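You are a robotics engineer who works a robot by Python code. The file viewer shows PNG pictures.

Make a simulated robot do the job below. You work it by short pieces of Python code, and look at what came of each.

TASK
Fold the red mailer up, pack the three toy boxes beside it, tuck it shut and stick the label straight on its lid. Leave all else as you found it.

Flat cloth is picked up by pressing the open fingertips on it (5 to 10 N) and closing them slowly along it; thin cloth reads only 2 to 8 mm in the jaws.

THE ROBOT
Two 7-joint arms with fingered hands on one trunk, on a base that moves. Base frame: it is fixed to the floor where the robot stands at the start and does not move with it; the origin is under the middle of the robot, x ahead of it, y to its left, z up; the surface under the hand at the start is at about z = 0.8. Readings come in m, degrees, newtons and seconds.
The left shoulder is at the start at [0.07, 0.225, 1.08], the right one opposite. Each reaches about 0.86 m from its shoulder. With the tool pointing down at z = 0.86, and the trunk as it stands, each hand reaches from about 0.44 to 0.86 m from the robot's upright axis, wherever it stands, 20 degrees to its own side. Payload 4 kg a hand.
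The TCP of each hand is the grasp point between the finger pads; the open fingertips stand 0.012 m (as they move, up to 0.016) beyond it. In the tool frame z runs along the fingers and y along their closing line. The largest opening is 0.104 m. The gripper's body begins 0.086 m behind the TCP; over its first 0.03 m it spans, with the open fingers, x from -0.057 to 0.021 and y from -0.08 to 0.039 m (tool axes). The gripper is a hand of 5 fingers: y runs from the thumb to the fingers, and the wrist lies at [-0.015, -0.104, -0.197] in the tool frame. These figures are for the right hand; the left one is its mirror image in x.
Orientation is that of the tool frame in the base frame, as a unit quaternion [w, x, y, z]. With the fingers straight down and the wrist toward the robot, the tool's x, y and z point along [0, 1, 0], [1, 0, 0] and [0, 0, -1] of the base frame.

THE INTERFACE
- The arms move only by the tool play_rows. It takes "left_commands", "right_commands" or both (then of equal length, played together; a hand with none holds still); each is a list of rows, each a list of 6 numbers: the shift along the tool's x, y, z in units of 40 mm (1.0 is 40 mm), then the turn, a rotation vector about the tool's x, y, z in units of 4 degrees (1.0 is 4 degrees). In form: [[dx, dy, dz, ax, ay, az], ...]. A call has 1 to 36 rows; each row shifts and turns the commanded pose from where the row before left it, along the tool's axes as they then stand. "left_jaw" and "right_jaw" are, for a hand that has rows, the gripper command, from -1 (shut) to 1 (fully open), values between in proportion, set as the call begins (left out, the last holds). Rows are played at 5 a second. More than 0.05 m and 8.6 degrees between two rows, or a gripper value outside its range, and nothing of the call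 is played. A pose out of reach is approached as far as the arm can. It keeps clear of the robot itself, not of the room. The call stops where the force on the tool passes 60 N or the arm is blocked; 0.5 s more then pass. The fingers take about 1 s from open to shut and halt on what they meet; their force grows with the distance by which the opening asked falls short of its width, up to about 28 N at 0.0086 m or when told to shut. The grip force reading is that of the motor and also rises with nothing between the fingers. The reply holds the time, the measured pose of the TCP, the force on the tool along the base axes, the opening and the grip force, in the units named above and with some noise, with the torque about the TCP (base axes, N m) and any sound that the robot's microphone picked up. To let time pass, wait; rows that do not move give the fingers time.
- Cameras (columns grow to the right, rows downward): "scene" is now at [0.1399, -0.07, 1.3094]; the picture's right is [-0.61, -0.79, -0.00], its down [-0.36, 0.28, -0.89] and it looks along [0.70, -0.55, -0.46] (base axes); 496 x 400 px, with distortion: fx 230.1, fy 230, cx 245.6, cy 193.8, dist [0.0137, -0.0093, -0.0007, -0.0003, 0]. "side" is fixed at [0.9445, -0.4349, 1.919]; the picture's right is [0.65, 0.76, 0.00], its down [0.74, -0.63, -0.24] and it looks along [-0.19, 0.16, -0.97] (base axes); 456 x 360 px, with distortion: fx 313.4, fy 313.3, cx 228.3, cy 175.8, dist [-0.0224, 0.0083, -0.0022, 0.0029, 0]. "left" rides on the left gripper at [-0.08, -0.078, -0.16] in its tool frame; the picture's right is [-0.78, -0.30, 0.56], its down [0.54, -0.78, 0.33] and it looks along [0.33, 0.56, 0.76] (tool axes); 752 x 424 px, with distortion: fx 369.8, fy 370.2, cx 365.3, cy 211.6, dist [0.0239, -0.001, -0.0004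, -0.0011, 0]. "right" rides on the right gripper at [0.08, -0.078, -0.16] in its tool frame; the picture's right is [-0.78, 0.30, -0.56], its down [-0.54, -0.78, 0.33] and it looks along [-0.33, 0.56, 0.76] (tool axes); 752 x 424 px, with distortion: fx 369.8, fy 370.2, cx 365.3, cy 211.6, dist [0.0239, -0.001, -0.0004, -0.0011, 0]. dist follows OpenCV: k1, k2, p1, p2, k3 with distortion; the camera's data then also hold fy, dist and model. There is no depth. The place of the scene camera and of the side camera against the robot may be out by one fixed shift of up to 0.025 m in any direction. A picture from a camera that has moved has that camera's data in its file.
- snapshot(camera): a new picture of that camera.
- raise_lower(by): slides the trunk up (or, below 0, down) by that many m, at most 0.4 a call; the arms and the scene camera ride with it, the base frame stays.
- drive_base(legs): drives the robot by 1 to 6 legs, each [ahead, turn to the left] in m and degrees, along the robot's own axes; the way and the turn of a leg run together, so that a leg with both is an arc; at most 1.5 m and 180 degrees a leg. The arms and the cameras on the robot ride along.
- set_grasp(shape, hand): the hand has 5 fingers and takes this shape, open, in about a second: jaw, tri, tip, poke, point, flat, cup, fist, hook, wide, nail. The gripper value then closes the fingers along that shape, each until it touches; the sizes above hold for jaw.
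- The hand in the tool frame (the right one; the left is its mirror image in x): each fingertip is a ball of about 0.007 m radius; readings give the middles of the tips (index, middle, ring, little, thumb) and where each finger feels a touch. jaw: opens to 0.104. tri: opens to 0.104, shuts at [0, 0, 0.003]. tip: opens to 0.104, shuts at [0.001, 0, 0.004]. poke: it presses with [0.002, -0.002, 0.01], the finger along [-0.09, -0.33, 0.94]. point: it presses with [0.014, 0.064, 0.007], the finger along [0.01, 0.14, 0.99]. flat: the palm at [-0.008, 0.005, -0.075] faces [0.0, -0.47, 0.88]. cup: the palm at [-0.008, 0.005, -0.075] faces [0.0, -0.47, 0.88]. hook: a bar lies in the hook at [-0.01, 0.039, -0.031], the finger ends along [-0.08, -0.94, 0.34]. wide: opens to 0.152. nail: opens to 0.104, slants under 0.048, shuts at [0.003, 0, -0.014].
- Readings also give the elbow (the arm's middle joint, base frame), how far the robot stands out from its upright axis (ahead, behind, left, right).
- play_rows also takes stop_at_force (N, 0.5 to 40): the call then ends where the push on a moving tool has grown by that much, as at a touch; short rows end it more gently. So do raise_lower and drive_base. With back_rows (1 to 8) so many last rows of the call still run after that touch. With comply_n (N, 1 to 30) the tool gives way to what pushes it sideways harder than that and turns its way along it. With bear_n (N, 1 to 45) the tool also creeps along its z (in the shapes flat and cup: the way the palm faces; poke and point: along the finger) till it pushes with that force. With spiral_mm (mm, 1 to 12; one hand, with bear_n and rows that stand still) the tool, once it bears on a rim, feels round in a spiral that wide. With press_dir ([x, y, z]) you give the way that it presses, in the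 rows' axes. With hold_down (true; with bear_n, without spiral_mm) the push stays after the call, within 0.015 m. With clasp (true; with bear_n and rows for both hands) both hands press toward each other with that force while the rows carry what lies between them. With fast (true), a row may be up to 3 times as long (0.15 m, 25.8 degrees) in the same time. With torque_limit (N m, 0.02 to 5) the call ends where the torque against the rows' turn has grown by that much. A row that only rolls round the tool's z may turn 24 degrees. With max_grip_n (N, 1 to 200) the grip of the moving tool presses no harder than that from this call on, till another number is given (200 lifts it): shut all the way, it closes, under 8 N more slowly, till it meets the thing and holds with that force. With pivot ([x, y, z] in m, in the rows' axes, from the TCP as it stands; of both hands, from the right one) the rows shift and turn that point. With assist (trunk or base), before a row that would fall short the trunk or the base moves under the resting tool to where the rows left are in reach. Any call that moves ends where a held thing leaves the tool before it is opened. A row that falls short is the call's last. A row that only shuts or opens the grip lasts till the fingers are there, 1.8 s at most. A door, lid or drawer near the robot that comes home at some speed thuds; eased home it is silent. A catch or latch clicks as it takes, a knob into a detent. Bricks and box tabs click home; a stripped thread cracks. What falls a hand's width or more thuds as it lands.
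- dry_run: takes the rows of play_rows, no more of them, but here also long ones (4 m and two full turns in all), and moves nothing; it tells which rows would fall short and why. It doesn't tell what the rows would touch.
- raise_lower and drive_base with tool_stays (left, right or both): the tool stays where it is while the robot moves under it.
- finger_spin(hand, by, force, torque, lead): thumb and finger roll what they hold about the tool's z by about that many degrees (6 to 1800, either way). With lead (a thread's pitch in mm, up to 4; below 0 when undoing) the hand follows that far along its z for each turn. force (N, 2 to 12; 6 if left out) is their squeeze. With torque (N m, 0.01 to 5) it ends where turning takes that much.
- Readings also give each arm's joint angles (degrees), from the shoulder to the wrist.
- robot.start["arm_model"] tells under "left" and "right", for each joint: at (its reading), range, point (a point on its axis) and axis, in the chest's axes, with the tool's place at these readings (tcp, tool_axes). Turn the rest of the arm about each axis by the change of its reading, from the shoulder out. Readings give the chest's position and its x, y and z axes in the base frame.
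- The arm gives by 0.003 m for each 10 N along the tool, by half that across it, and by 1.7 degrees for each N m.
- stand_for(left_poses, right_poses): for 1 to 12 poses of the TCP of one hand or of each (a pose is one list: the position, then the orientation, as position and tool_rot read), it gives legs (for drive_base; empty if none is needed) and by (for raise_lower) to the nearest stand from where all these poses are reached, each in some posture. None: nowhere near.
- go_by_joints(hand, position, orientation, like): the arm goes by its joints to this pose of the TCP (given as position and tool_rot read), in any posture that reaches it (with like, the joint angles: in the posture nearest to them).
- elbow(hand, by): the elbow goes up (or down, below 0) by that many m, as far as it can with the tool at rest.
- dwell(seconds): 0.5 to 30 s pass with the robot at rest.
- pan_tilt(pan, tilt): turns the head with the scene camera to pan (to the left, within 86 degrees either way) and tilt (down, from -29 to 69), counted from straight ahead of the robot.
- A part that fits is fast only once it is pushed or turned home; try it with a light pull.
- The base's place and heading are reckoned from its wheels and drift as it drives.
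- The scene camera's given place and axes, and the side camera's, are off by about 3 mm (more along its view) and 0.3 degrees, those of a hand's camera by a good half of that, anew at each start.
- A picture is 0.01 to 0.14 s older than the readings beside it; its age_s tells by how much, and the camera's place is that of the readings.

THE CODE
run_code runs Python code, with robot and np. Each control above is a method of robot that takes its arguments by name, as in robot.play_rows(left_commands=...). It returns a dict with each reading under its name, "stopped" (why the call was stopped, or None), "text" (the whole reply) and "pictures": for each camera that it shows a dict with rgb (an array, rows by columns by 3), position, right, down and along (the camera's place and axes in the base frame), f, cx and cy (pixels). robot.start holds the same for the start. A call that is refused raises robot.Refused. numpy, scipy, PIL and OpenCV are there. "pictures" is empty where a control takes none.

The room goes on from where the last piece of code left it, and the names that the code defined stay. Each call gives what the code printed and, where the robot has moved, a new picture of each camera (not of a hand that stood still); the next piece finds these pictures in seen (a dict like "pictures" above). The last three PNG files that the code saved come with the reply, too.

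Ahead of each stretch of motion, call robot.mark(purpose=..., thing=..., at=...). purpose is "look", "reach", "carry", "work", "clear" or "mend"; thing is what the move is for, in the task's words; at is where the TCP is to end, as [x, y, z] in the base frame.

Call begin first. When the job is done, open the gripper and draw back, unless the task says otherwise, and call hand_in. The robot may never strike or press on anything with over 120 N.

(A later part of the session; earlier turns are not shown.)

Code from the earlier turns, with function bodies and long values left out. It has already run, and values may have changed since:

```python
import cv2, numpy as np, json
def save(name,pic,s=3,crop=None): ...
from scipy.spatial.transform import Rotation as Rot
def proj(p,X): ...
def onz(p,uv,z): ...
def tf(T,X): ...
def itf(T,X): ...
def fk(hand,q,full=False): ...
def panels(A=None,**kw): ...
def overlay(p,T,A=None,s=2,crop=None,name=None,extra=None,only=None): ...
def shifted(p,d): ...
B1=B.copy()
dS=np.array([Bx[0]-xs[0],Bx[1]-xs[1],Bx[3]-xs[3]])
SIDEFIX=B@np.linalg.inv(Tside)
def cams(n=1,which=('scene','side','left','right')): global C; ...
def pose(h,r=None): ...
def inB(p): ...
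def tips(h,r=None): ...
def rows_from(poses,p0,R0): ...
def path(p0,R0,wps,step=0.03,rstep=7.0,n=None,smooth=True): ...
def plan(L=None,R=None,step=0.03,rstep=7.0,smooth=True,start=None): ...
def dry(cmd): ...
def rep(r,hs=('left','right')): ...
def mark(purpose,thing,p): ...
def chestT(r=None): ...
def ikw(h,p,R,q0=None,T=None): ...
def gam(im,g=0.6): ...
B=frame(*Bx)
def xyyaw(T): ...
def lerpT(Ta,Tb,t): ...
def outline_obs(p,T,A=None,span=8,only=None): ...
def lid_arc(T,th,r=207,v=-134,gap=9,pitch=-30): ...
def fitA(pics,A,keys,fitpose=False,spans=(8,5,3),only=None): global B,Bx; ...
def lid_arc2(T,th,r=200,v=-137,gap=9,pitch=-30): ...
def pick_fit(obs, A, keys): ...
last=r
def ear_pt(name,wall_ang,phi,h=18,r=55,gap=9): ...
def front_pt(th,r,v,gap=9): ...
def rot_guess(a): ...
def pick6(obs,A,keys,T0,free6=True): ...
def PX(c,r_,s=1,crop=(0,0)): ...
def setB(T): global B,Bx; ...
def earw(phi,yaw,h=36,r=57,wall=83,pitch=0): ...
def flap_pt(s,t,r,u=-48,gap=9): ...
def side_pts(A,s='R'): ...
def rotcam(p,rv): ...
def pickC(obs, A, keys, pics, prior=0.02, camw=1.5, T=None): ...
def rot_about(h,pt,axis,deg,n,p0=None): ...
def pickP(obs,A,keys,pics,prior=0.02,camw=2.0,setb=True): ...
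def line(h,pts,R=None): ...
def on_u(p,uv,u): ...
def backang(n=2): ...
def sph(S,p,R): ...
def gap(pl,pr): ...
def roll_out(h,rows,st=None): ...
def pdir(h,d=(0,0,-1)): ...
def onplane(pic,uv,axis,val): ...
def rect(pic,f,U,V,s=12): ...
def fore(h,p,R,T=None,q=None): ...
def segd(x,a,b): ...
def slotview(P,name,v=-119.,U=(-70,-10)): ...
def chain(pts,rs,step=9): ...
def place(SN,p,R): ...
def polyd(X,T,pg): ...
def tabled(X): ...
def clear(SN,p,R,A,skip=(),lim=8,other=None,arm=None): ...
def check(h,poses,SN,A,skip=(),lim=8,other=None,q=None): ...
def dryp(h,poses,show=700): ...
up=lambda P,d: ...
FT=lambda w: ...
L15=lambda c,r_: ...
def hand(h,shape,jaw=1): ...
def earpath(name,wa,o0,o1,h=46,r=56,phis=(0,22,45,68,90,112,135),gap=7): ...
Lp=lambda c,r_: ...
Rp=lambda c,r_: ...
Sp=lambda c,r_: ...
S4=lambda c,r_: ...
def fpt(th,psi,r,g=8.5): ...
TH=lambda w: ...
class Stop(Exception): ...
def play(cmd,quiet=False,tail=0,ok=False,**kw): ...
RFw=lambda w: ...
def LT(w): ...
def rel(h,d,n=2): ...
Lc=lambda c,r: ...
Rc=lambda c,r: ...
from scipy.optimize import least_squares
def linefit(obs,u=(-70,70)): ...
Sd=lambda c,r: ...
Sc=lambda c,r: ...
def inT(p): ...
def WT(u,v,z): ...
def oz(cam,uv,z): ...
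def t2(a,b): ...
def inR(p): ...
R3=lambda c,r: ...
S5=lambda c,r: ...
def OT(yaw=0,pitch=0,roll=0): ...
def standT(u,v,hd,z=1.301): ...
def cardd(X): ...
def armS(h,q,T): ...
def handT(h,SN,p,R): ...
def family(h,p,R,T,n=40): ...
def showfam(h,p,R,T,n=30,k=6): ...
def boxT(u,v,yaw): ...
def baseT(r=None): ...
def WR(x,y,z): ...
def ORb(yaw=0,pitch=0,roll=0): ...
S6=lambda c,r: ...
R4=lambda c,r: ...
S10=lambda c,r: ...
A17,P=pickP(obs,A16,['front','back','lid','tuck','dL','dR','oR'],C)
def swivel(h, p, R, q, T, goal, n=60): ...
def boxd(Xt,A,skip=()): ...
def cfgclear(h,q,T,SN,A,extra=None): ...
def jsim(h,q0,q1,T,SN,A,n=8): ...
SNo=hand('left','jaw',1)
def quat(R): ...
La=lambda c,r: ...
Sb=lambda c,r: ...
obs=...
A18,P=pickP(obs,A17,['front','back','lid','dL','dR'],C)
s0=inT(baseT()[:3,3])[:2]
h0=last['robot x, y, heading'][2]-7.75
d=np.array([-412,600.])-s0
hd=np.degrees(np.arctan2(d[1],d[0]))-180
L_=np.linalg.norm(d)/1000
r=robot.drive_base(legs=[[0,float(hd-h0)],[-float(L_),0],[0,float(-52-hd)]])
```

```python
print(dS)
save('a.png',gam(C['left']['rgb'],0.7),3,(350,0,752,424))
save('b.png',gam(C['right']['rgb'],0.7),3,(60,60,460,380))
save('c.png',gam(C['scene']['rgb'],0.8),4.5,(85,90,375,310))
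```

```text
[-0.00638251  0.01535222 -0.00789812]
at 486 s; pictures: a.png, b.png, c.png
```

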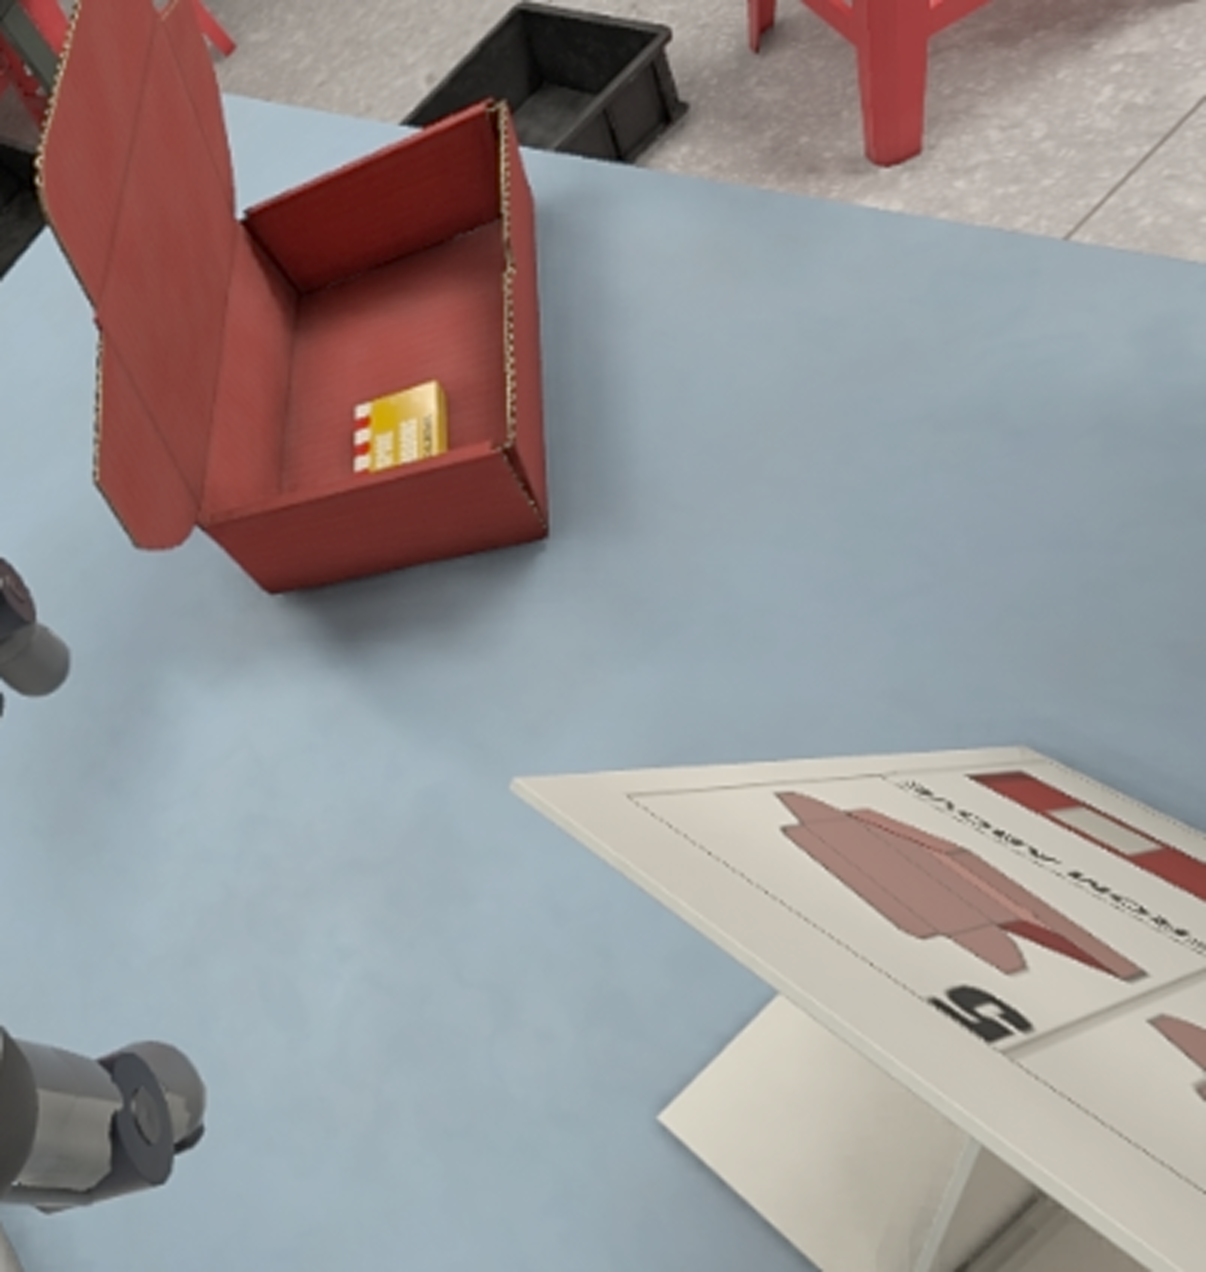

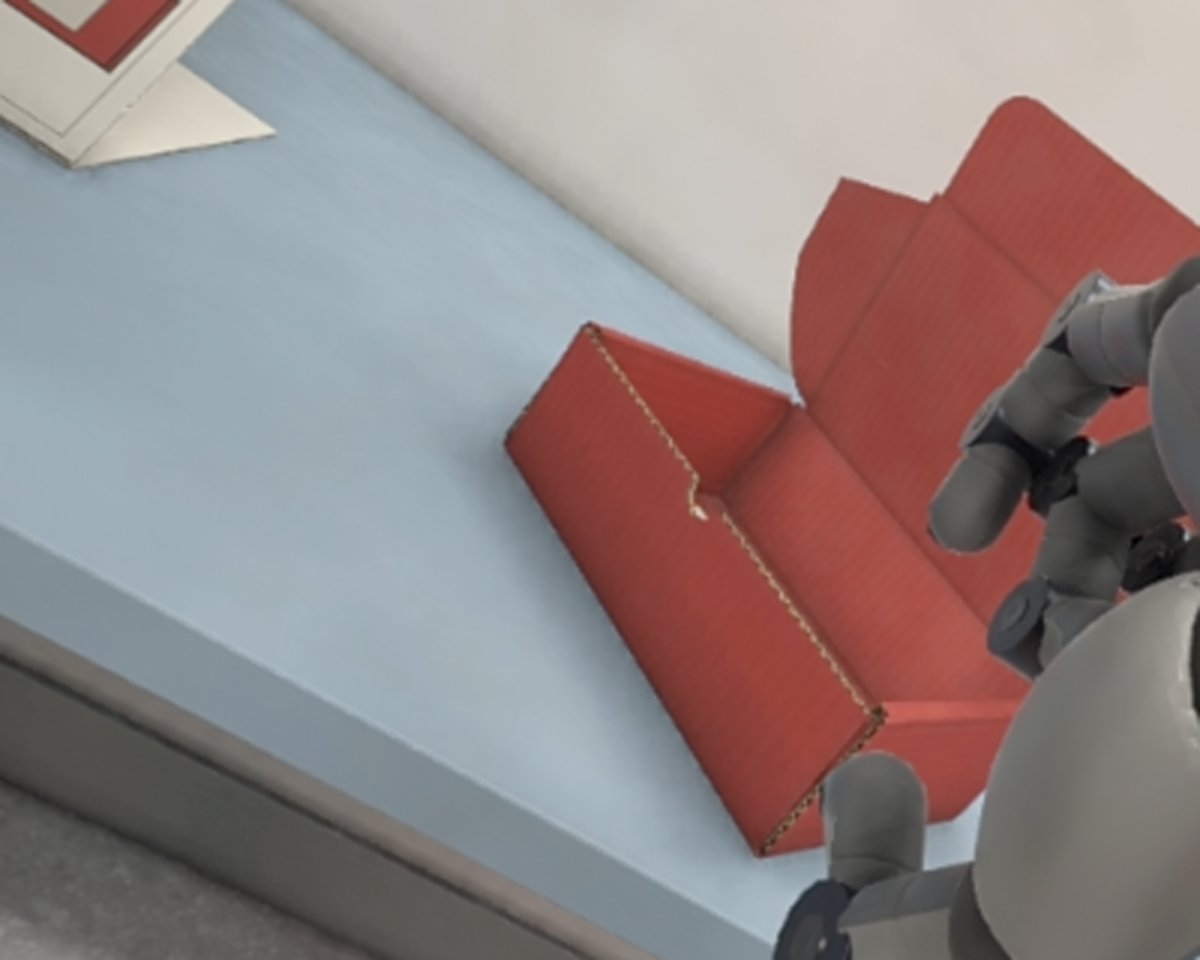

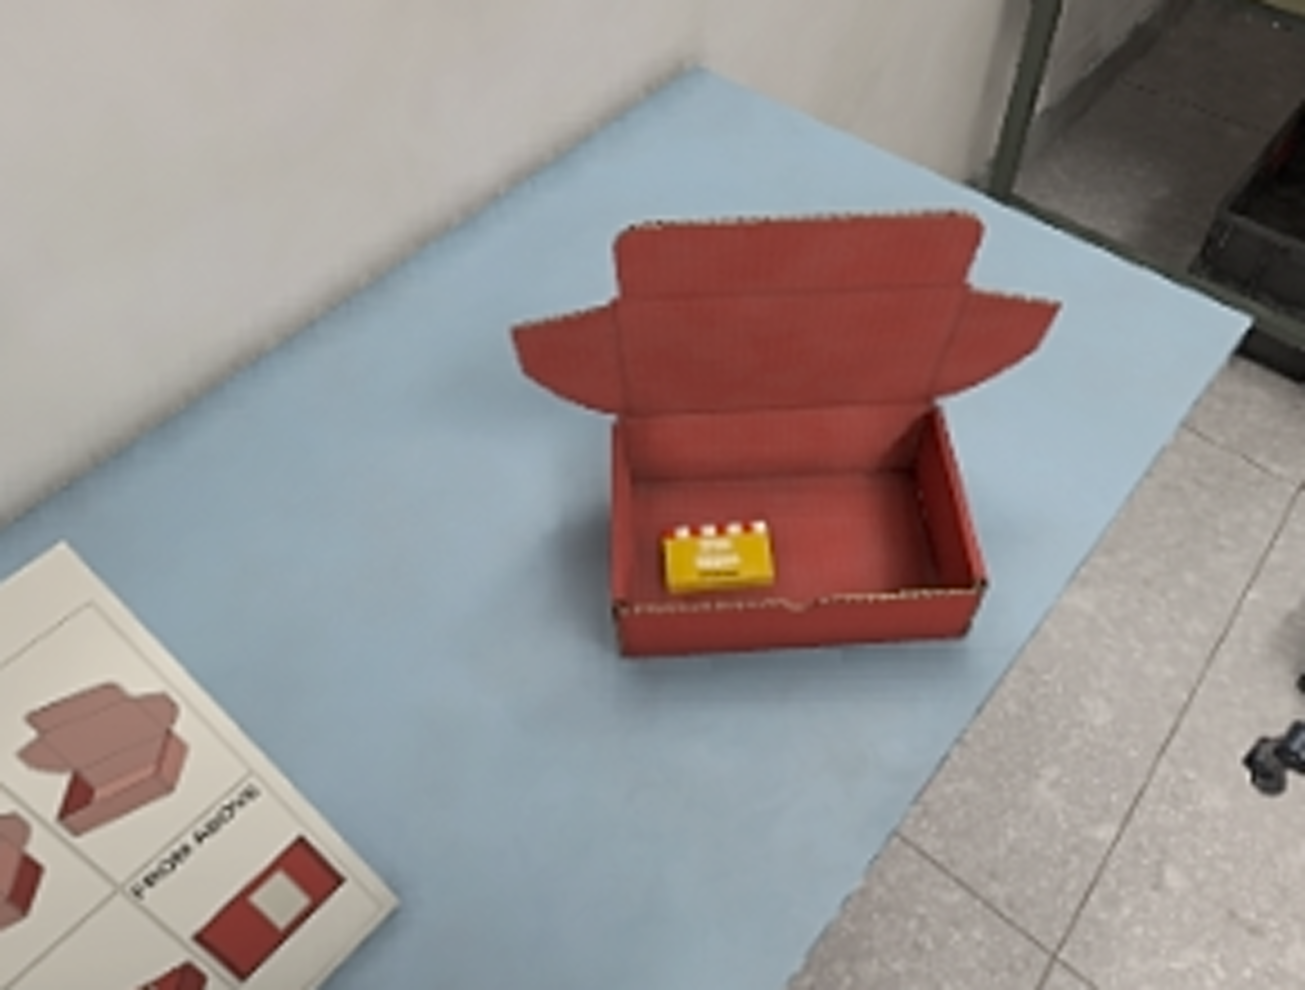

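```python
La=lambda c,r:PX(c,r,3,(350,0)); Rb=lambda c,r:PX(c,r,3,(60,60)); Sc=lambda c,r:PX(c,r,4.5,(85,90))
pn=panels(A18)
def bp(k,x,y,T=None,pn_=None): return itf(B1,tf((B if T is None else T)@(pn_ or pn)[k][0],np.array([x,y,0])/1000))*1000
CT=np.array([101.6,509,262]); CB=np.array([142.6,508.2,1]); CF=np.array([-49,510,1])
obs=[('left',CT,La(512,783)),('left',CB,La(657,1117)),('left',CF,La(1026,747)),('left',bp('oL',-80.5,0),La(548,536)),('left',bp('oL',80.5,0),La(272,593)),('left',bp('front',-77.5,-123),La(503,101)),('left',bp('front',-77.5,123),La(508,445)),('left',bp('dL',126,68),La(96,480)),('left',bp('oR',80.5,-80),La(245,213)),
('right',CB,Rb(276,132)),('right',CF,Rb(73,167)),('right',bp('oL',-80.5,0),Rb(504,442)),('right',bp('oR',-80.5,0),Rb(760,856)),('right',bp('front',-77.5,123),Rb(588,323)),('right',bp('front',-77.5,-123),Rb(880,710)),('right',bp('dL',126,68),Rb(842,177)),('right',bp('lid',155.5,114.5),Rb(938,194)),
('scene',CT,Sc(64,541)),('scene',CF,Sc(399,904)),('scene',bp('oL',-80.5,0),Sc(620,656)),('scene',bp('oR',-80.5,0),Sc(968,635)),('scene',bp('front',-77.5,123),Sc(618,609)),('scene',bp('front',-77.5,-123),Sc(982,588)),('scene',bp('dL',126,68),Sc(511,329)),('scene',bp('dR',126,-68),Sc(1061,304)),('scene',np.array([-266,-341.5,-1]),Sc(1252,319))]
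def reg(obs,ws=0.05):
    def mk(y):
        d=np.eye(4); d[:3,:3]=Rot.from_euler('z',y[2],degrees=True).as_matrix(); d[:2,3]=y[:2]/1000
        P=dict(C); P['scene']=shifted(C['scene'],y[3:6]/1000); P['left']=rotcam(C['left'],y[6:9]); P['right']=rotcam(C['right'],y[9:12])
        return B1@d,P
    def f(y):
        T,P=mk(y); return np.concatenate([proj(P[c],tf(T,X/1000))[0]-uv for c,X,uv in obs]+[y[3:6]*ws,y[6:]*3])
    s=least_squares(f,np.zeros(12),loss='soft_l1',f_scale=1.5); print(s.x.round(2)); print(s.fun[:2*len(obs)].round(1)); return mk(s.x)+(s.x,)
Tn,P,y=reg(obs)
print('dS new',dS+y[3:6]/1000,'rotated old',Rot.from_euler('z',-50,degrees=True).apply(dS))
```

```text
[-3.43 -4.29  1.27  1.55 -3.06  5.3  -0.23 -0.22  0.13  0.04 -0.15 -0.49]
[-0.5  2.5  1.6  0.7  0.1  2.1  0.  -1.2 -0.6 -0.6 -0.8  0.3 -0.2 -1.3
  0.1 -1.5 -0.5 -0.5 -1.6 -0.8 -2.1 -1.   1.1  0.7  1.6 -0.5  0.8  1.4
 -0.6  1.7  1.8 -0.4  0.7  0.3 -0.3  0.4 -0.5 -0.6  1.   0.1 -1.   0.5
  0.3 -0.3 -0.  -0.   0.7 -0.4 -0.4 -0.2  0.8  0.4]
dS new [-0.0048284   0.01229463 -0.00259777] rotated old [ 0.00765789  0.0147575  -0.00789812]
at 486 s; pictures: none, as the robot has not moved
```

```python
Dm=Tn@np.linalg.inv(B1); B1=Tn; setB(Dm@B); SIDEFIX=Dm@SIDEFIX; dS=dS+y[3:6]/1000
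print('robot',inT(baseT()[:3,3]),np.degrees(np.arctan2(*(B1[:3,:3].T@baseT()[:3,0])[1::-1])),'in box',inB(baseT()[:3,3]))
cams(10,('side',))
save('a.png',C['side'],16,(300,85,380,155))
T0=chestT()
for nm,p,R in (('blue',WT(273,670,14),OT(-84,0,8)),('blue',WT(273,670,14),OT(-84,-6,0)),('green0',WT(285,832,14),OT(-96,-8,8)),('green1',WT(285,832,14),OT(-96,-12,12)),('green2',WT(285,832,14),OT(-96,0,0))):
    X,r_,N=handT('left',hand('left','jaw',0.8),p,R); print(' ',nm,'hand-card',(cardd(X)-r_).min().round(),'wrist',X[N=='wrist'].round())
    for g in (400,430,460,480):
        q,e=swivel('left',p,R,[0,78,-50,75,0,35,45],T0,g); X,r_,P_=armS('left',q,T0); print('    ',g,q.round(),round(e,1),'elb',P_[3].round(),'card',(cardd(X)-r_).min().round())
```

```text
robot [-412.1  620.7 -801. ] -50.8191836597275 in box [-570.5   77.3 -801. ]
  blue hand-card 70.0 wrist [[250. 772. 211.]]
     400 [-14.  74. -20.  74. -52.  29.  95.] 0.0 elb [ 46. 912. 400.] card 20.0
     430 [  4.  80. -49.  74. -29.  23.  82.] 0.0 elb [ 68. 897. 430.] card 37.0
     460 [  60.   81. -116.   74.    5.   21.   57.] 0.0 elb [ 91. 870. 460.] card 53.0
     480 [  85.   77. -145.   75.   28.   23.   41.] 30.4 elb [105. 847. 477.] card 68.0
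  blue hand-card 92.0 wrist [[279. 754. 221.]]
     400 [  4.  74. -36.  68. -58.  39. 107.] 0.0 elb [ 64. 889. 400.] card 36.0
     430 [ 29.  78. -72.  68. -40.  33.  98.] 0.0 elb [ 83. 874. 430.] card 57.0
     460 [  70.   77. -126.   68.  -13.   29.   82.] 0.0 elb [103. 846. 460.] card 74.0
     480 [  86.   73. -145.   69.    6.   29.   69.] 38.4 elb [115. 824. 477.] card 90.0
  green0 hand-card 97.0 wrist [[279. 909. 224.]]
     400 [-31.  71.   1.  56. -49.  51.  69.] 0.0 elb [ 24. 935. 400.] card 24.0
     430 [-27.  79. -19.  56. -28.  46.  61.] 0.0 elb [ 47. 923. 430.] card 46.0
     460 [ 30.  85. -93.  56.  -1.  44.  47.] 0.2 elb [ 74. 897. 458.] card 64.0
     480 [  75.   82. -145.   57.   16.   44.   39.] 35.4 elb [ 90. 875. 471.] card 80.0
  green1 hand-card 83.0 wrist [[262. 896. 227.]]
     400 [-39.  69.  11.  64. -60.  45.  76.] 0.0 elb [  9. 949. 400.] card 20.0
     430 [-42.  76.   2.  64. -42.  39.  69.] 0.0 elb [ 31. 940. 430.] card 35.0
     460 [-32.  85. -23.  64. -17.  34.  55.] 0.0 elb [ 57. 919. 460.] card 52.0
     480 [ 24.  88. -86.  64.  -3.  33.  47.] 0.7 elb [ 70. 905. 473.] card 60.0
  green2 hand-card 119.0 wrist [[311. 934. 211.]]
     400 [ 15.  74. -69.  33. -10.  67.  53.] 0.0 elb [ 70. 879. 400.] card 46.0
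     430 [  54.   72. -144.   36.   32.   68.   41.] 1.5 elb [ 98. 841. 422.] card 66.0
     460 [  59.   73. -145.   40.   32.   65.   40.] 27.9 elb [100. 842. 433.] card 73.0
     480 [  66.   74. -145.   42.   34.   65.   39.] 82.9 elb [104. 840. 444.] card 85.0
at 486 s; pictures: a.png
```

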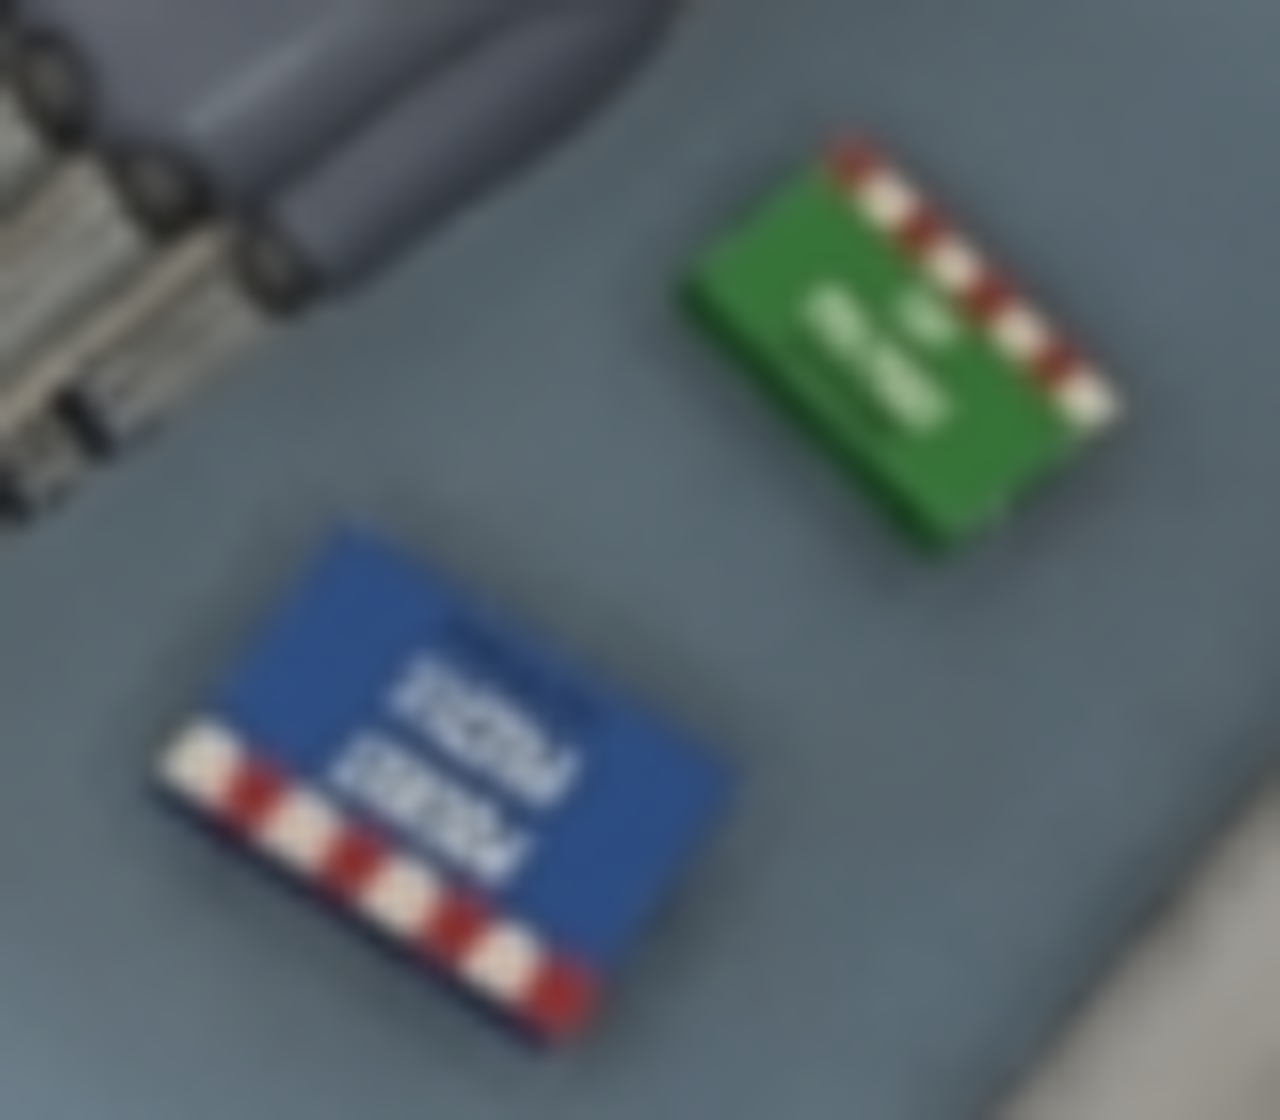

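```python
S16=lambda c,r:PX(c,r,16,(300,85))
def rectfit(P):
    P=np.array(P)[:,:2]; c=P.mean(0); a=((P[1]-P[0])+(P[2]-P[3]))/2; b=((P[3]-P[0])+(P[2]-P[1]))/2
    ang=(np.degrees(np.arctan2(a[1],a[0]))+np.degrees(np.arctan2(b[1],b[0]))-90*np.sign(a[0]*b[1]-a[1]*b[0]))/2
    return c.round(1),round(ang,1),round(np.linalg.norm(a),1),round(np.linalg.norm(b),1)
bl=[oz('side',S16(*p),15) for p in [(150,765),(565,1050),(742,772),(348,508)]]; gr=[oz('side',S16(*p),18) for p in [(685,268),(960,530),(1128,405),(850,130)]]
print(bl,rectfit(bl)); print(gr,rectfit(gr))
cb,ab,_,_=rectfit(bl)
Rb_=OT(ab-90,-5,0); pb=WT(cb[0]-3,cb[1],14)
qb,e=swivel('left',pb+[0,0,0.06],Rb_,[0,78,-50,75,0,35,45],T0,455); print(qb.round(),e)
jsim('left',last['left_joint angles'],qb,T0,SNo,A18,8)
```

```text
[array([216.9, 628.1,  15. ]), array([332.2, 636. ,  15. ]), array([322.1, 718.7,  15. ]), array([211.9, 710.9,  15. ])] (array([270.8, 673.4]), np.float64(4.6), np.float64(113.0), np.float64(83.1))
[array([234.8, 812.8,  18. ]), array([324.4, 801. ,  18. ]), array([335.6, 854. ,  18. ]), array([242.9, 869. ,  18. ])] (array([284.4, 834.2]), np.float64(-9.2), np.float64(92.1), np.float64(55.4))
[-12.  84. -22.  78. -51.  38. 107.] 9.042959174084512e-08
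   0.0 tcp [164. 514. 369.] elb [ 77. 886. 437.] box 283/mid card 119/thumb
   0.12 tcp [177. 512. 336.] elb [ 75. 889. 438.] box 267/mid card 102/idx
   0.25 tcp [191. 516. 301.] elb [ 74. 892. 440.] box 258/idx card 88/idx
   0.38 tcp [205. 525. 263.] elb [ 72. 895. 442.] box 258/idx card 87/idx
   0.5 tcp [219. 540. 224.] elb [ 70. 898. 444.] box 270/idx card 97/idx
   0.62 tcp [233. 563. 184.] elb [ 69. 901. 447.] box 295/idx card 87/cam
   0.75 tcp [246. 592. 145.] elb [ 68. 903. 449.] box 329/idx card 68/cam
   0.88 tcp [257. 629. 108.] elb [ 67. 906. 452.] box 371/idx card 59/cam
   1.0 tcp [268. 673.  74.] elb [ 65. 908. 455.] box 417/idx card 62/cam
at 486 s; pictures: none, as the robot has not moved
```

```python
qb,e=swivel('left',pb+[0,0,0.055],Rb_,[20,82,-60,78,-40,35,100],T0,465); print(qb.round(),e)
r=robot.go_by_joints(hand='left',position=[float(x) for x in pb+[0,0,0.055]],orientation=quat(Rb_),like=[float(x) for x in qb]); rep(r,('left',))
print(cfgclear('left',r['left_joint angles'],chestT(),SNo,A18))
cams(3,('left','side'))
overlay(C['left'],None,None,1.5,None,'a.png',extra=[WT(*p) for p in bl])
```

```text
[ 12.  86. -50.  77. -44.  36. 103.] 0.0032247975439400707
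t 488.7 stopped: None base [0.1754, 0.0042, -41.8] chest z 1.3039
  > stops so far: 1, the hardest at 64 N
  left tcp [-148.2  613.8   67.9] F [-0.4 -0.2 -0.5] w 0.0643 g 0.2 idx [-121.5  584.6   60.9] thumb [-180.1  639.2   68.5] q [ 10  86 -48  77 -45  36 103] elb [-447.  625.  465.]
tcp [268. 674.  69.] elb [ 73. 899. 465.] box 418/idx card 63/cam
at 489 s; pictures: scene, left, side, a.png
```

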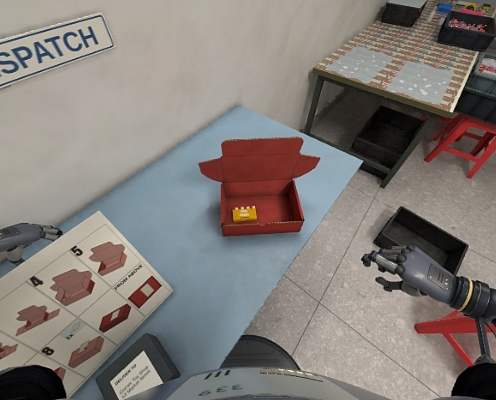

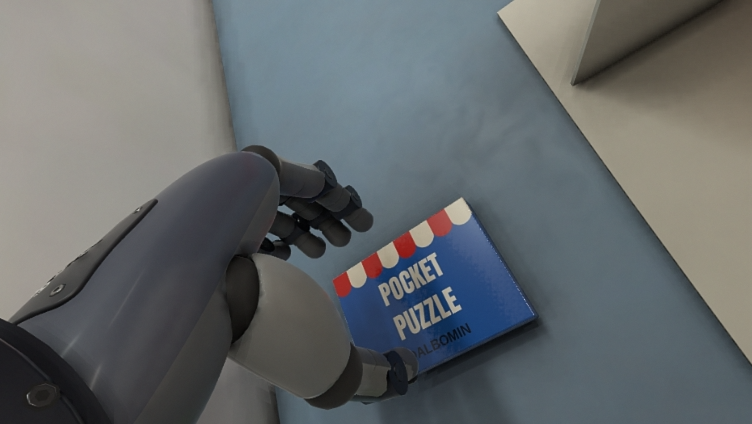

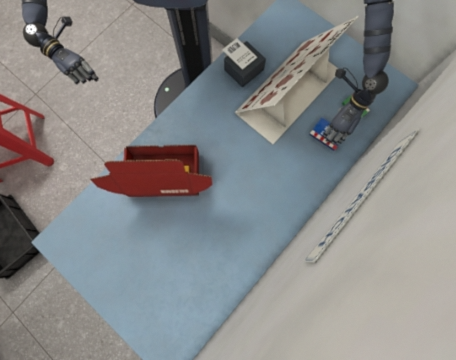

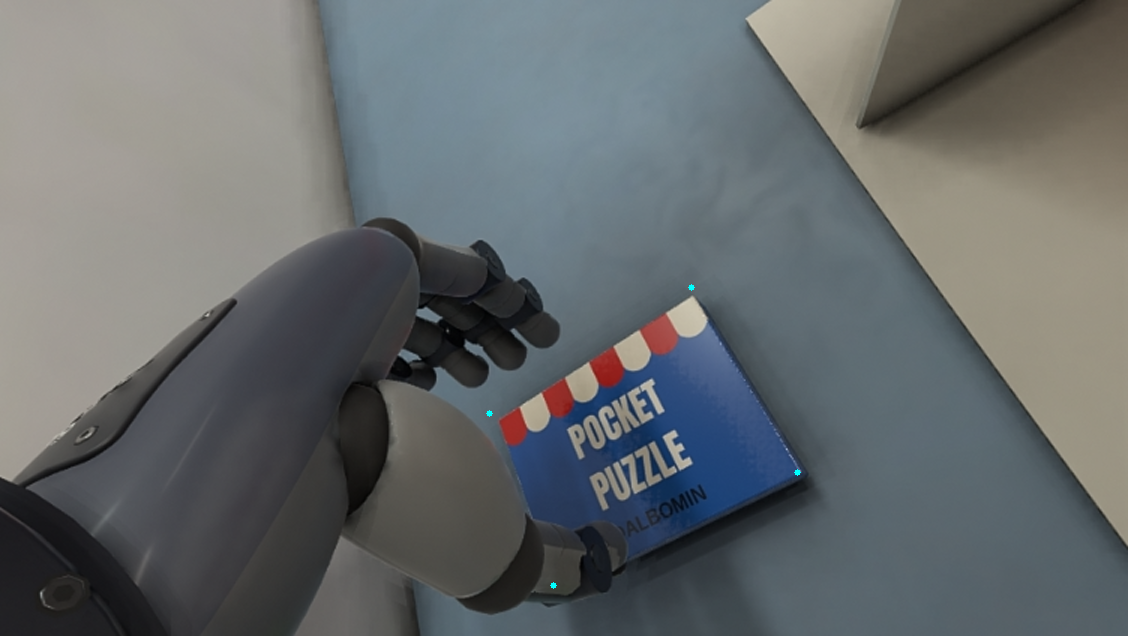

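```python
for z in (12,14,17):
    P3=[oz('left',L15(*p),z) for p in [(693,295),(499,417),(802,474)]]; print(z,P3,np.linalg.norm(P3[1]-P3[0]).round(1),np.linalg.norm(P3[2]-P3[0]).round(1))
print('foot',oz('left',L15(808,485),-1),oz('left',L15(708,310),-1))
P3=[oz('left',L15(*p),14) for p in [(693,295),(499,417),(802,474)]]
cb=(P3[1]+P3[2])[:2]/2; a=P3[1]-P3[0]; b=P3[2]-P3[0]; ab=(np.degrees(np.arctan2(a[1],a[0]))+np.degrees(np.arctan2(b[1],b[0]))-90)/2; print(cb,ab)
Rb_=OT(ab-90,0,0); pb=WT(cb[0]-4,cb[1],13.5)
cmd=plan(L=[(pb+[0,0,0.022],Rb_),(pb,Rb_)],step=0.014); d=dry(cmd); assert 'every row' in d['text']
r=play(cmd,tail=1,left_jaw=1)
print([inT(x) for x in tips('left')]); print(cfgclear('left',r['left_joint angles'],chestT(),SNo,A18))
```

```text
12 [array([218. , 630.5,  12. ]), array([329.2, 639. ,  12. ]), array([211.1, 712. ,  12. ])] 111.5 81.8
14 [array([217.6, 631.4,  14. ]), array([327.9, 639.8,  14. ]), array([210.8, 712.1,  14. ])] 110.6 81.0
17 [array([217.2, 632.7,  17. ]), array([325.9, 641. ,  17. ]), array([210.5, 712.4,  17. ])] 109.0 80.0
foot [212.5 715.2  -1. ] [216.9 634.5  -1. ]
[269.35 675.95] 4.58576339506488
dry 4 : every row is in reach
left fingertips at the last pose, as now bent (base frame): [[0.839, 0.124, 0.812], [0.855, 0.128, 0.812], [0.871, 0.131, 0.816], [0.886, 0.133, 0.828], [0.826, 0.202, 0.812]]
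t 489.8 stopped: None base [0.1754, 0.0042, -41.8] chest z 1.3039
  > left joints allow a turn about the tool's z of: [270.0, -30.0]
  > stops so far: 1, the hardest at 64 N
  left tcp [-150.9  609.9   15.8] F [ 0.7 -0.1 -0.1] w 0.0986 g 0.2 idx [-108.2  569.2   12.2] thumb [-197.5  646.1   13.1] q [  6  77 -46  68 -33  36  87] elb [-447.  611.  418.]
[array([263. , 615. ,  12.2]), array([279.6, 615.6,  11.6]), array([295.7, 616.4,  16. ]), array([310.8, 623. ,  33.9]), array([258.9, 732.8,  13.1])]
tcp [264. 673.  15.] elb [ 68. 892. 418.] box 427/idx card 41/fore
at 490 s; pictures: scene, left, side
```

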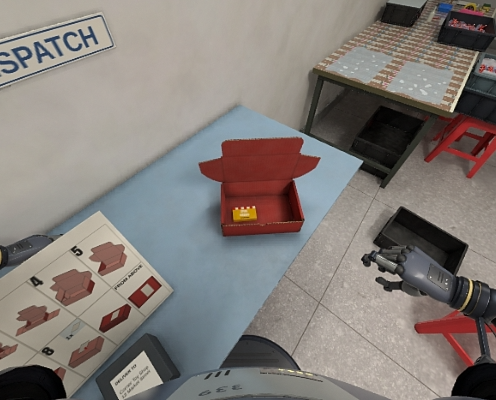

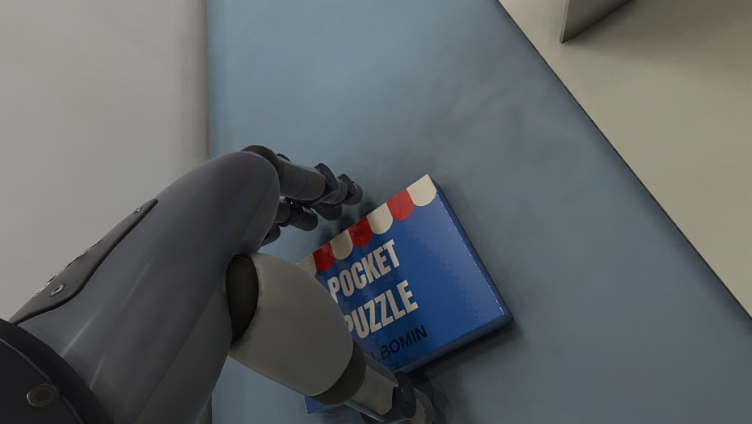

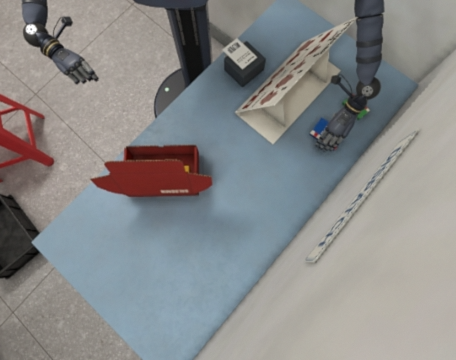

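```python
r=play(rel('left',(0,0,-3),1),tail=0)
r=play({'left_commands':[[0]*6]},left_jaw=-1,max_grip_n=12)
print([inT(x) for x in tips('left')]); print(cfgclear('left',r['left_joint angles'],chestT(),SNo,A18))
pg,Rg=pose('left')
cams(3,('left',))
save('a.png',C['left'],1.5)
```

```text
t 490.4 stopped: None base [0.1754, 0.0042, -41.8] chest z 1.3039
  > left joints allow a turn about the tool's z of: [270.0, -30.0]
  > stops so far: 1, the hardest at 64 N
  left tcp [-149.5  611.4   12.8] F [-0.4  0.4  0. ] w 0.0986 g 0.2 idx [-106.8  570.7    9.1] thumb [-196.1  647.6   10.2] q [  6  77 -47  67 -33  36  86] elb [-444.  613.  413.]
t 491.9 stopped: None base [0.1754, 0.0042, -41.8] chest z 1.3039
  > left_mean force: [0.08, -0.13, 0.03]
  > left_touch: [[-0.0059, 0.0432, 0.0041], [0.0112, 0.0427, 0.004], [0.027, 0.0416, -0.0003], -, [0.0003, -0.0363, 0.0033]]
  > right_mean force: [0.04, 0.0, -0.18]
  > left joints allow a turn about the tool's z of: [270.0, -30.0]
  > stops so far: 1, the hardest at 64 N
  left tcp [-149.6  611.2   13. ] F [-0.  -0.4 -1. ] w 0.073 g 11.9 idx [-115.3  577.1    9. ] thumb [-183.4  636.6   10.9] q [  6  77 -47  67 -33  36  86] elb [-444.  613.  413.]
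[array([263.9, 625.6,   9. ]), array([280.2, 626.9,   8.9]), array([296.2, 628.7,  13.3]), array([311. , 633.2,  26.4]), array([261.4, 716. ,  10.9])]
tcp [265. 674.  13.] elb [ 67. 891. 416.] box 428/idx card 39/fore
at 492 s; pictures: scene, left, side, a.png
```

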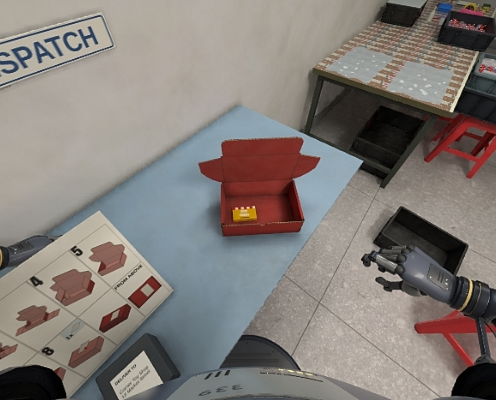

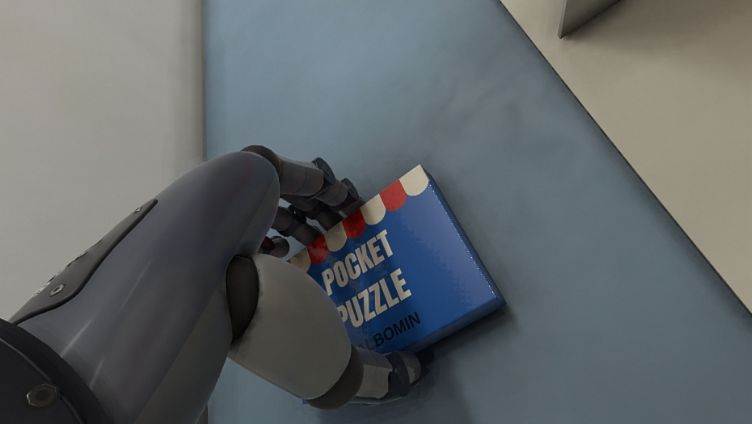

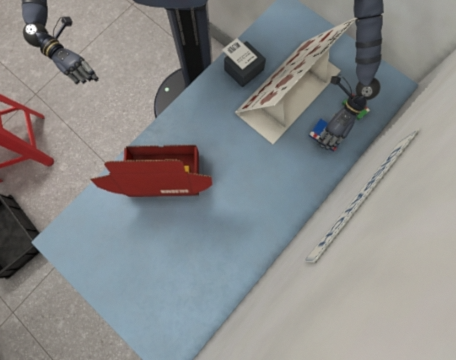

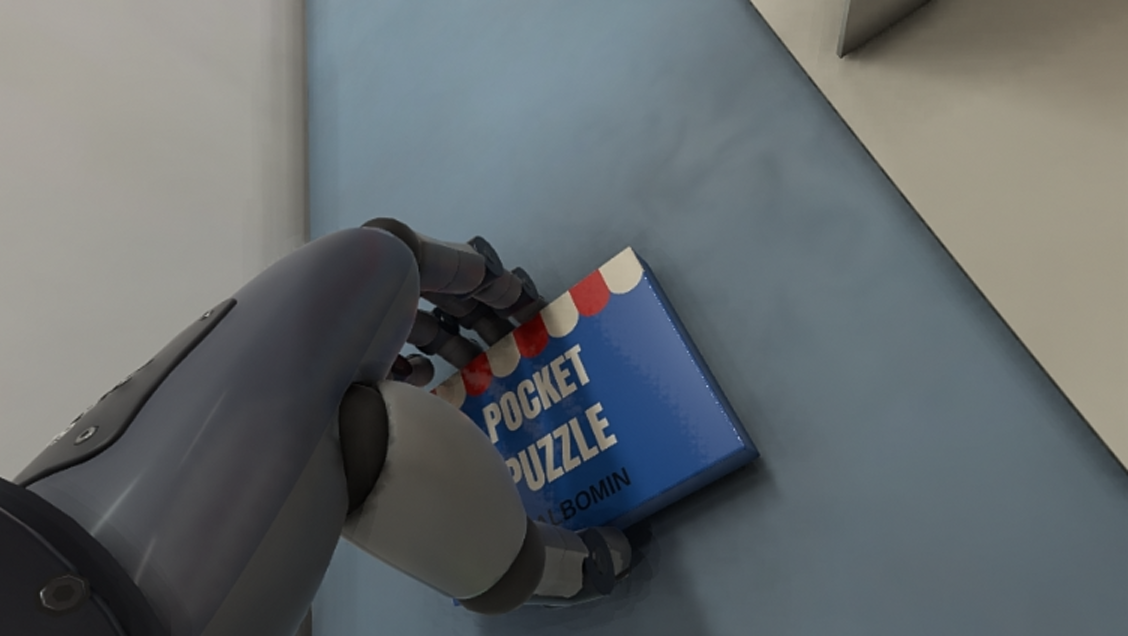

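```python
f0,f1=oz('left',L15(645,262),-1),oz('left',L15(759,456),-1); print(f0,f1)
for z in (12,14,16): print(z,oz('left',L15(631,246),z),oz('left',L15(746,441),z))
def toyS(pg,Rg,cen,ang,l,w,h):
    Tt=boxT(cen[0],cen[1],ang); pts=[(x,y,z) for x in np.linspace(-l/2,l/2,5) for y in np.linspace(-w/2,w/2,4) for z in (-1,h-1)]
    X=(tf(Tt,np.array(pts)/1000)-pg)@Rg*1000; G=np.eye(4); G[:3,:3]=Rg; G[:3,3]=pg
    return X,np.linalg.inv(Tt)@G
e=(f1-f0)[:2]; e/=np.linalg.norm(e); ab=np.degrees(np.arctan2(e[1],e[0]))-90; cen=(f0+f1)[:2]/2+55.5*np.array([e[1],-e[0]]); print(cen,ab)
Xt,Gb=toyS(pg,Rg,cen,ab,111,80,15)
def withtoy(SN,Xt): return np.r_[SN[0],np.c_[Xt,np.zeros(len(Xt))]],np.r_[SN[1],['toy']*len(Xt)]
SNb=withtoy(hand('left','jaw',0.48),Xt)
def toypose(G,u,v,z,yaw=90,pitch=0):
    T=np.eye(4); T[:3,:3]=Rot.from_euler('y',-pitch,degrees=True).as_matrix()@Rot.from_euler('z',yaw,degrees=True).as_matrix(); T[:3,3]=np.array([u,v,z])/1000
    X=B@T@G; return X[:3,3],X[:3,:3]
wps=[(pg+[0,0,0.075]-B1[:3,1]*0.012,Rg),(WT(258,560,170),OT(-84,0,0)),(WT(195,440,185),OT(-78,0,0)),(WT(20,370,150),OT(-62,0,0)),toypose(Gb,-90,60,112,86,4),toypose(Gb,-30,-38,98,90,6),toypose(Gb,-3,-50,62,90,5),toypose(Gb,4,-50,10,90,0)]
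ps=path(pg,Rg,wps,0.035,8); cmd={'left_commands':rows_from(ps,pg,Rg)}; d=dry(cmd)
q=np.array(last['left_joint angles']); T0=chestT()
for p,R in ps:
    q,e1,e2=ikw('left',p,R,q); ql,e=swivel('left',p,R,q,T0,armS('left',q,T0)[2][3][2]-70)
    print(q.round().astype(int),cfgclear('left',q,T0,SNb,A18,),'| low',cfgclear('left',ql,T0,SNb,A18).split('card')[1],'|',clear(SNb,p,R,A18,('base',),10))
```

```text
[219.8 625.4  -1. ] [211.2 706.3  -1. ]
12 [219.3 625.3  12. ] [210.4 704.2  12. ]
14 [218.8 626.8  14. ] [210.  704.7  14. ]
16 [218.3 628.3  16. ] [209.6 705.3  16. ]
[270.68904256 671.71682035] 6.067986344060756
dry 27 : left hand would fall short: row 16, 17, 18, 19, 20, 21, 22, 23, 24, 25, 26, 27 (row 16: joint 1, 2 at its end (1 is at the shoulder); short by 0.014 m and 1.0 degrees; another posture of the arm reaches the last pose; with assist the robot looks for a place from which the rows are in reach)
left fingertips at the last pose, as now bent (base frame): [[0.575, -0.488, 0.818], [0.585, -0.475, 0.818], [0.595, -0.462, 0.822], [0.602, -0.449, 0.835], [0.509, -0.427, 0.819]]
[  7  83 -48  73 -32  35  89] tcp [266. 671.  50.] elb [ 71. 898. 449.] box 421/toy card 66/fore | low  23/fore | 
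[  9  87 -49  78 -32  35  93] tcp [266. 664.  82.] elb [ 72. 902. 475.] box 415/idx card 59/cam | low  50/fore | 
[ 10  90 -48  82 -36  34  99] tcp [265. 651. 109.] elb [ 72. 904. 492.] box 400/idx card 56/cam | low  56/cam | 
[ 13  91 -45  86 -45  35 111] tcp [264. 625. 135.] elb [ 72. 904. 497.] box 373/toy card 61/cam | low  61/cam | 
[ 16  89 -42  89 -57  37 124] tcp [262. 593. 157.] elb [ 74. 901. 489.] box 341/toy card 69/cam | low  69/cam | 
[ 22  86 -42  91 -67  40 134] tcp [258. 562. 170.] elb [ 78. 894. 473.] box 309/toy card 74/cam | low  74/cam | 
[ 29  83 -45  93 -77  41 145] tcp [250. 531. 176.] elb [ 83. 883. 460.] box 276/toy card 72/cam | low  72/cam | 
[ 34  79 -48  96 -86  43 157] tcp [235. 498. 180.] elb [ 89. 869. 448.] box 239/toy card 67/cam | low  67/cam | 
[ 34  75 -46  99 -97  45 168] tcp [216. 467. 184.] elb [ 93. 855. 429.] box 202/toy card 62/cam | low  51/upper | 
[  17   57  -14  102 -114   65  170] tcp [196. 441. 185.] elb [ 63. 826. 332.] box 171/toy card 28/upper | low  1/fore | 
[  14   30    6  106 -135   87  162] tcp [174. 424. 183.] elb [ -8. 743. 232.] box 146/toy card 5/fore | low  15/fore | 
[  14   19   10  111 -146   92  161] tcp [143. 412. 178.] elb [-50. 707. 205.] box 127/toy card 21/fore | low  30/fore | 
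[  11   12    9  116 -155   94  163] tcp [109. 402. 170.] elb [-89. 689. 190.] box 116/idx card 39/thumb | low  35/palm | 
[   8    6    6  121 -162   93  166] tcp [ 73. 392. 162.] elb [-124.  683.  181.] box 104/idx card 50/palm | low  49/palm | 
[   5    5   -1  124 -162   91  170] tcp [ 22. 372. 158.] elb [-141.  691.  177.] box 75/toy card 83/palm | low  82/palm | 
[   2    1   -5  125 -162   90  170] tcp [-32. 348. 160.] elb [-169.  685.  174.] box 69/toy card 110/toy | low  108/toy | 
[   0   -3   -9  127 -162   88  170] tcp [-87. 326. 167.] elb [-200.  679.  174.] box 67/toy card 147/fore | low  144/toy | 
[  -3   -8  -14  128 -162   85  170] tcp [-142.  305.  182.] elb [-233.  673.  177.] box 79/toy card 178/fore | low  161/upper | 
[  -6  -14  -17  128 -162   82  170] tcp [-191.  284.  201.] elb [-267.  664.  184.] box 99/toy card 207/fore | low  168/upper | 
[  -8  -19  -20  127 -162   79  170] tcp [-227.  263.  224.] elb [-298.  652.  194.] box 121/toy card 231/fore | low  175/upper | 
[  -8  -21  -22  124 -162   76  170] tcp [-245.  245.  222.] elb [-306.  648.  198.] box 117/toy card 241/fore | low  181/upper | 
[  -6  -21  -23  118 -162   72  170] tcp [-255.  224.  205.] elb [-301.  640.  197.] box 98/toy card 242/fore | low  184/upper | 
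[  -4  -21  -23  111 -162   67  170] tcp [-256.  201.  182.] elb [-292.  630.  197.] box 70/toy card 237/fore | low  189/upper | 
[  -1  -21  -21  104 -162   63  170] tcp [-242.  180.  155.] elb [-283.  619.  197.] box 39/toy card 226/fore | low  194/upper | 
[   4  -21  -15   94 -162   57  170] tcp [-198.  152.  120.] elb [-263.  598.  199.] box 1/toy card 202/fore | low  195/upper | 
[   9  -21   -9   86 -162   52  170] tcp [-154.  135.   89.] elb [-247.  581.  202.] box -5/thumb card 180/fore | low  195/upper | 
[  13  -21   -4   77 -162   48  170] tcp [-122.  125.   60.] elb [-232.  565.  207.] box 10/toy card 165/fore | low  193/upper | table/toy:10
at 492 s; pictures: scene, side
```

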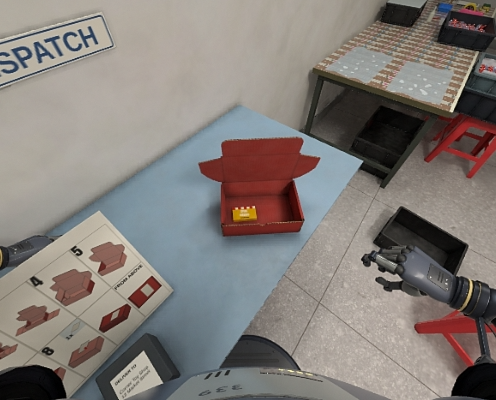

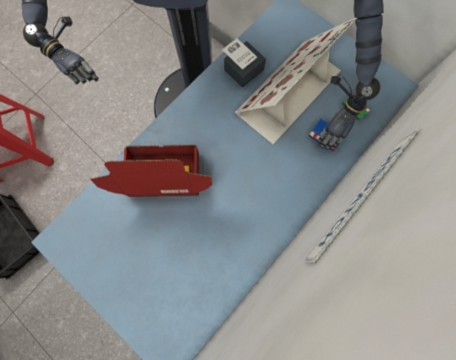

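```python
def jsim2(h,q0,q1,T,SN,A,n=10):
    for k in np.linspace(0,1,n+1):
        q=np.array(q0)+(np.array(q1)-np.array(q0))*k; t,R=fk(h,q); z=(T[:3,:3]@R)[:,2]
        print('  ',round(k,2),cfgclear(h,q,T,SN,A),'tilt',round(np.degrees(np.arccos(-z[2]))))
pl=pg+[0,0,0.10]-B1[:3,1]*0.02
q0,e1,e2=ikw('left',pl,Rg); print(q0.round())
for pre,g in ((toypose(Gb,-75,-20,125,88,4),330),(toypose(Gb,-75,-20,125,88,4),400)):
    q1,e=swivel('left',*pre,[50,20,-80,100,40,-60,0],T0,g); print(q1.round(),e)
    jsim2('left',q0,q1,T0,SNb,A18)
```

```text
[  8.  91. -46.  82. -34.  35.  98.]
[ 58.   8. -88.  97.  17. -90.  87.] 8.326672684688674e-14
   0.0 tcp [266. 654. 113.] elb [ 71. 905. 497.] box 403/idx card 57/cam tilt 0
   0.1 tcp [258. 582.  84.] elb [ 74. 894. 451.] box 334/toy card 44/cam tilt 10
   0.2 tcp [245. 510.  64.] elb [ 76. 873. 408.] box 267/toy card 22/fore tilt 17
   0.3 tcp [223. 440.  53.] elb [ 78. 842. 370.] box 201/toy card -10/fore tilt 22
   0.4 tcp [191. 373.  47.] elb [ 77. 803. 340.] box 139/toy card -33/fore tilt 24
   0.5 tcp [148. 312.  48.] elb [ 74. 758. 317.] box 78/toy card -41/fore tilt 24
   0.6 tcp [ 94. 260.  56.] elb [ 69. 709. 302.] box 20/toy card -7/fore tilt 23
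   0.7 tcp [ 33. 220.  69.] elb [ 60. 657. 297.] box -5/idx card 3/upper tilt 20
   0.8 tcp [-32. 194.  88.] elb [ 46. 605. 300.] box -1/toy card 16/upper tilt 15
   0.9 tcp [-96. 184. 112.] elb [ 28. 555. 312.] box 14/toy card 37/upper tilt 9
   1.0 tcp [-153.  190.  138.] elb [  5. 509. 330.] box 44/toy card 66/upper tilt 4
[  73.    7. -103.   97.   29.  -84.  101.] 1.3092278833360674e-13
   0.0 tcp [266. 654. 113.] elb [ 71. 905. 497.] box 403/idx card 57/cam tilt 0
   0.1 tcp [253. 578.  84.] elb [ 75. 893. 450.] box 328/toy card 42/cam tilt 10
   0.2 tcp [234. 500.  66.] elb [ 79. 869. 408.] box 253/toy card 23/fore tilt 18
   0.3 tcp [206. 423.  57.] elb [ 83. 834. 373.] box 179/toy card -8/fore tilt 24
   0.4 tcp [168. 350.  56.] elb [ 86. 789. 346.] box 108/toy card -33/fore tilt 27
   0.5 tcp [118. 285.  61.] elb [ 86. 739. 330.] box 39/toy card -41/fore tilt 28
   0.6 tcp [ 60. 232.  72.] elb [ 84. 684. 325.] box -5/idx card -0/fore tilt 27
   0.7 tcp [ -3. 196.  86.] elb [ 76. 628. 330.] box -6/ring card 21/upper tilt 24
   0.8 tcp [-64. 177. 102.] elb [ 64. 574. 346.] box 23/mid card 40/upper tilt 19
   0.9 tcp [-116.  177.  119.] elb [ 45. 523. 370.] box 14/toy card 70/upper tilt 11
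   1.0 tcp [-153.  190.  138.] elb [ 20. 478. 400.] box 44/toy card 111/upper tilt 4
at 492 s; pictures: none, as the robot has not moved
```

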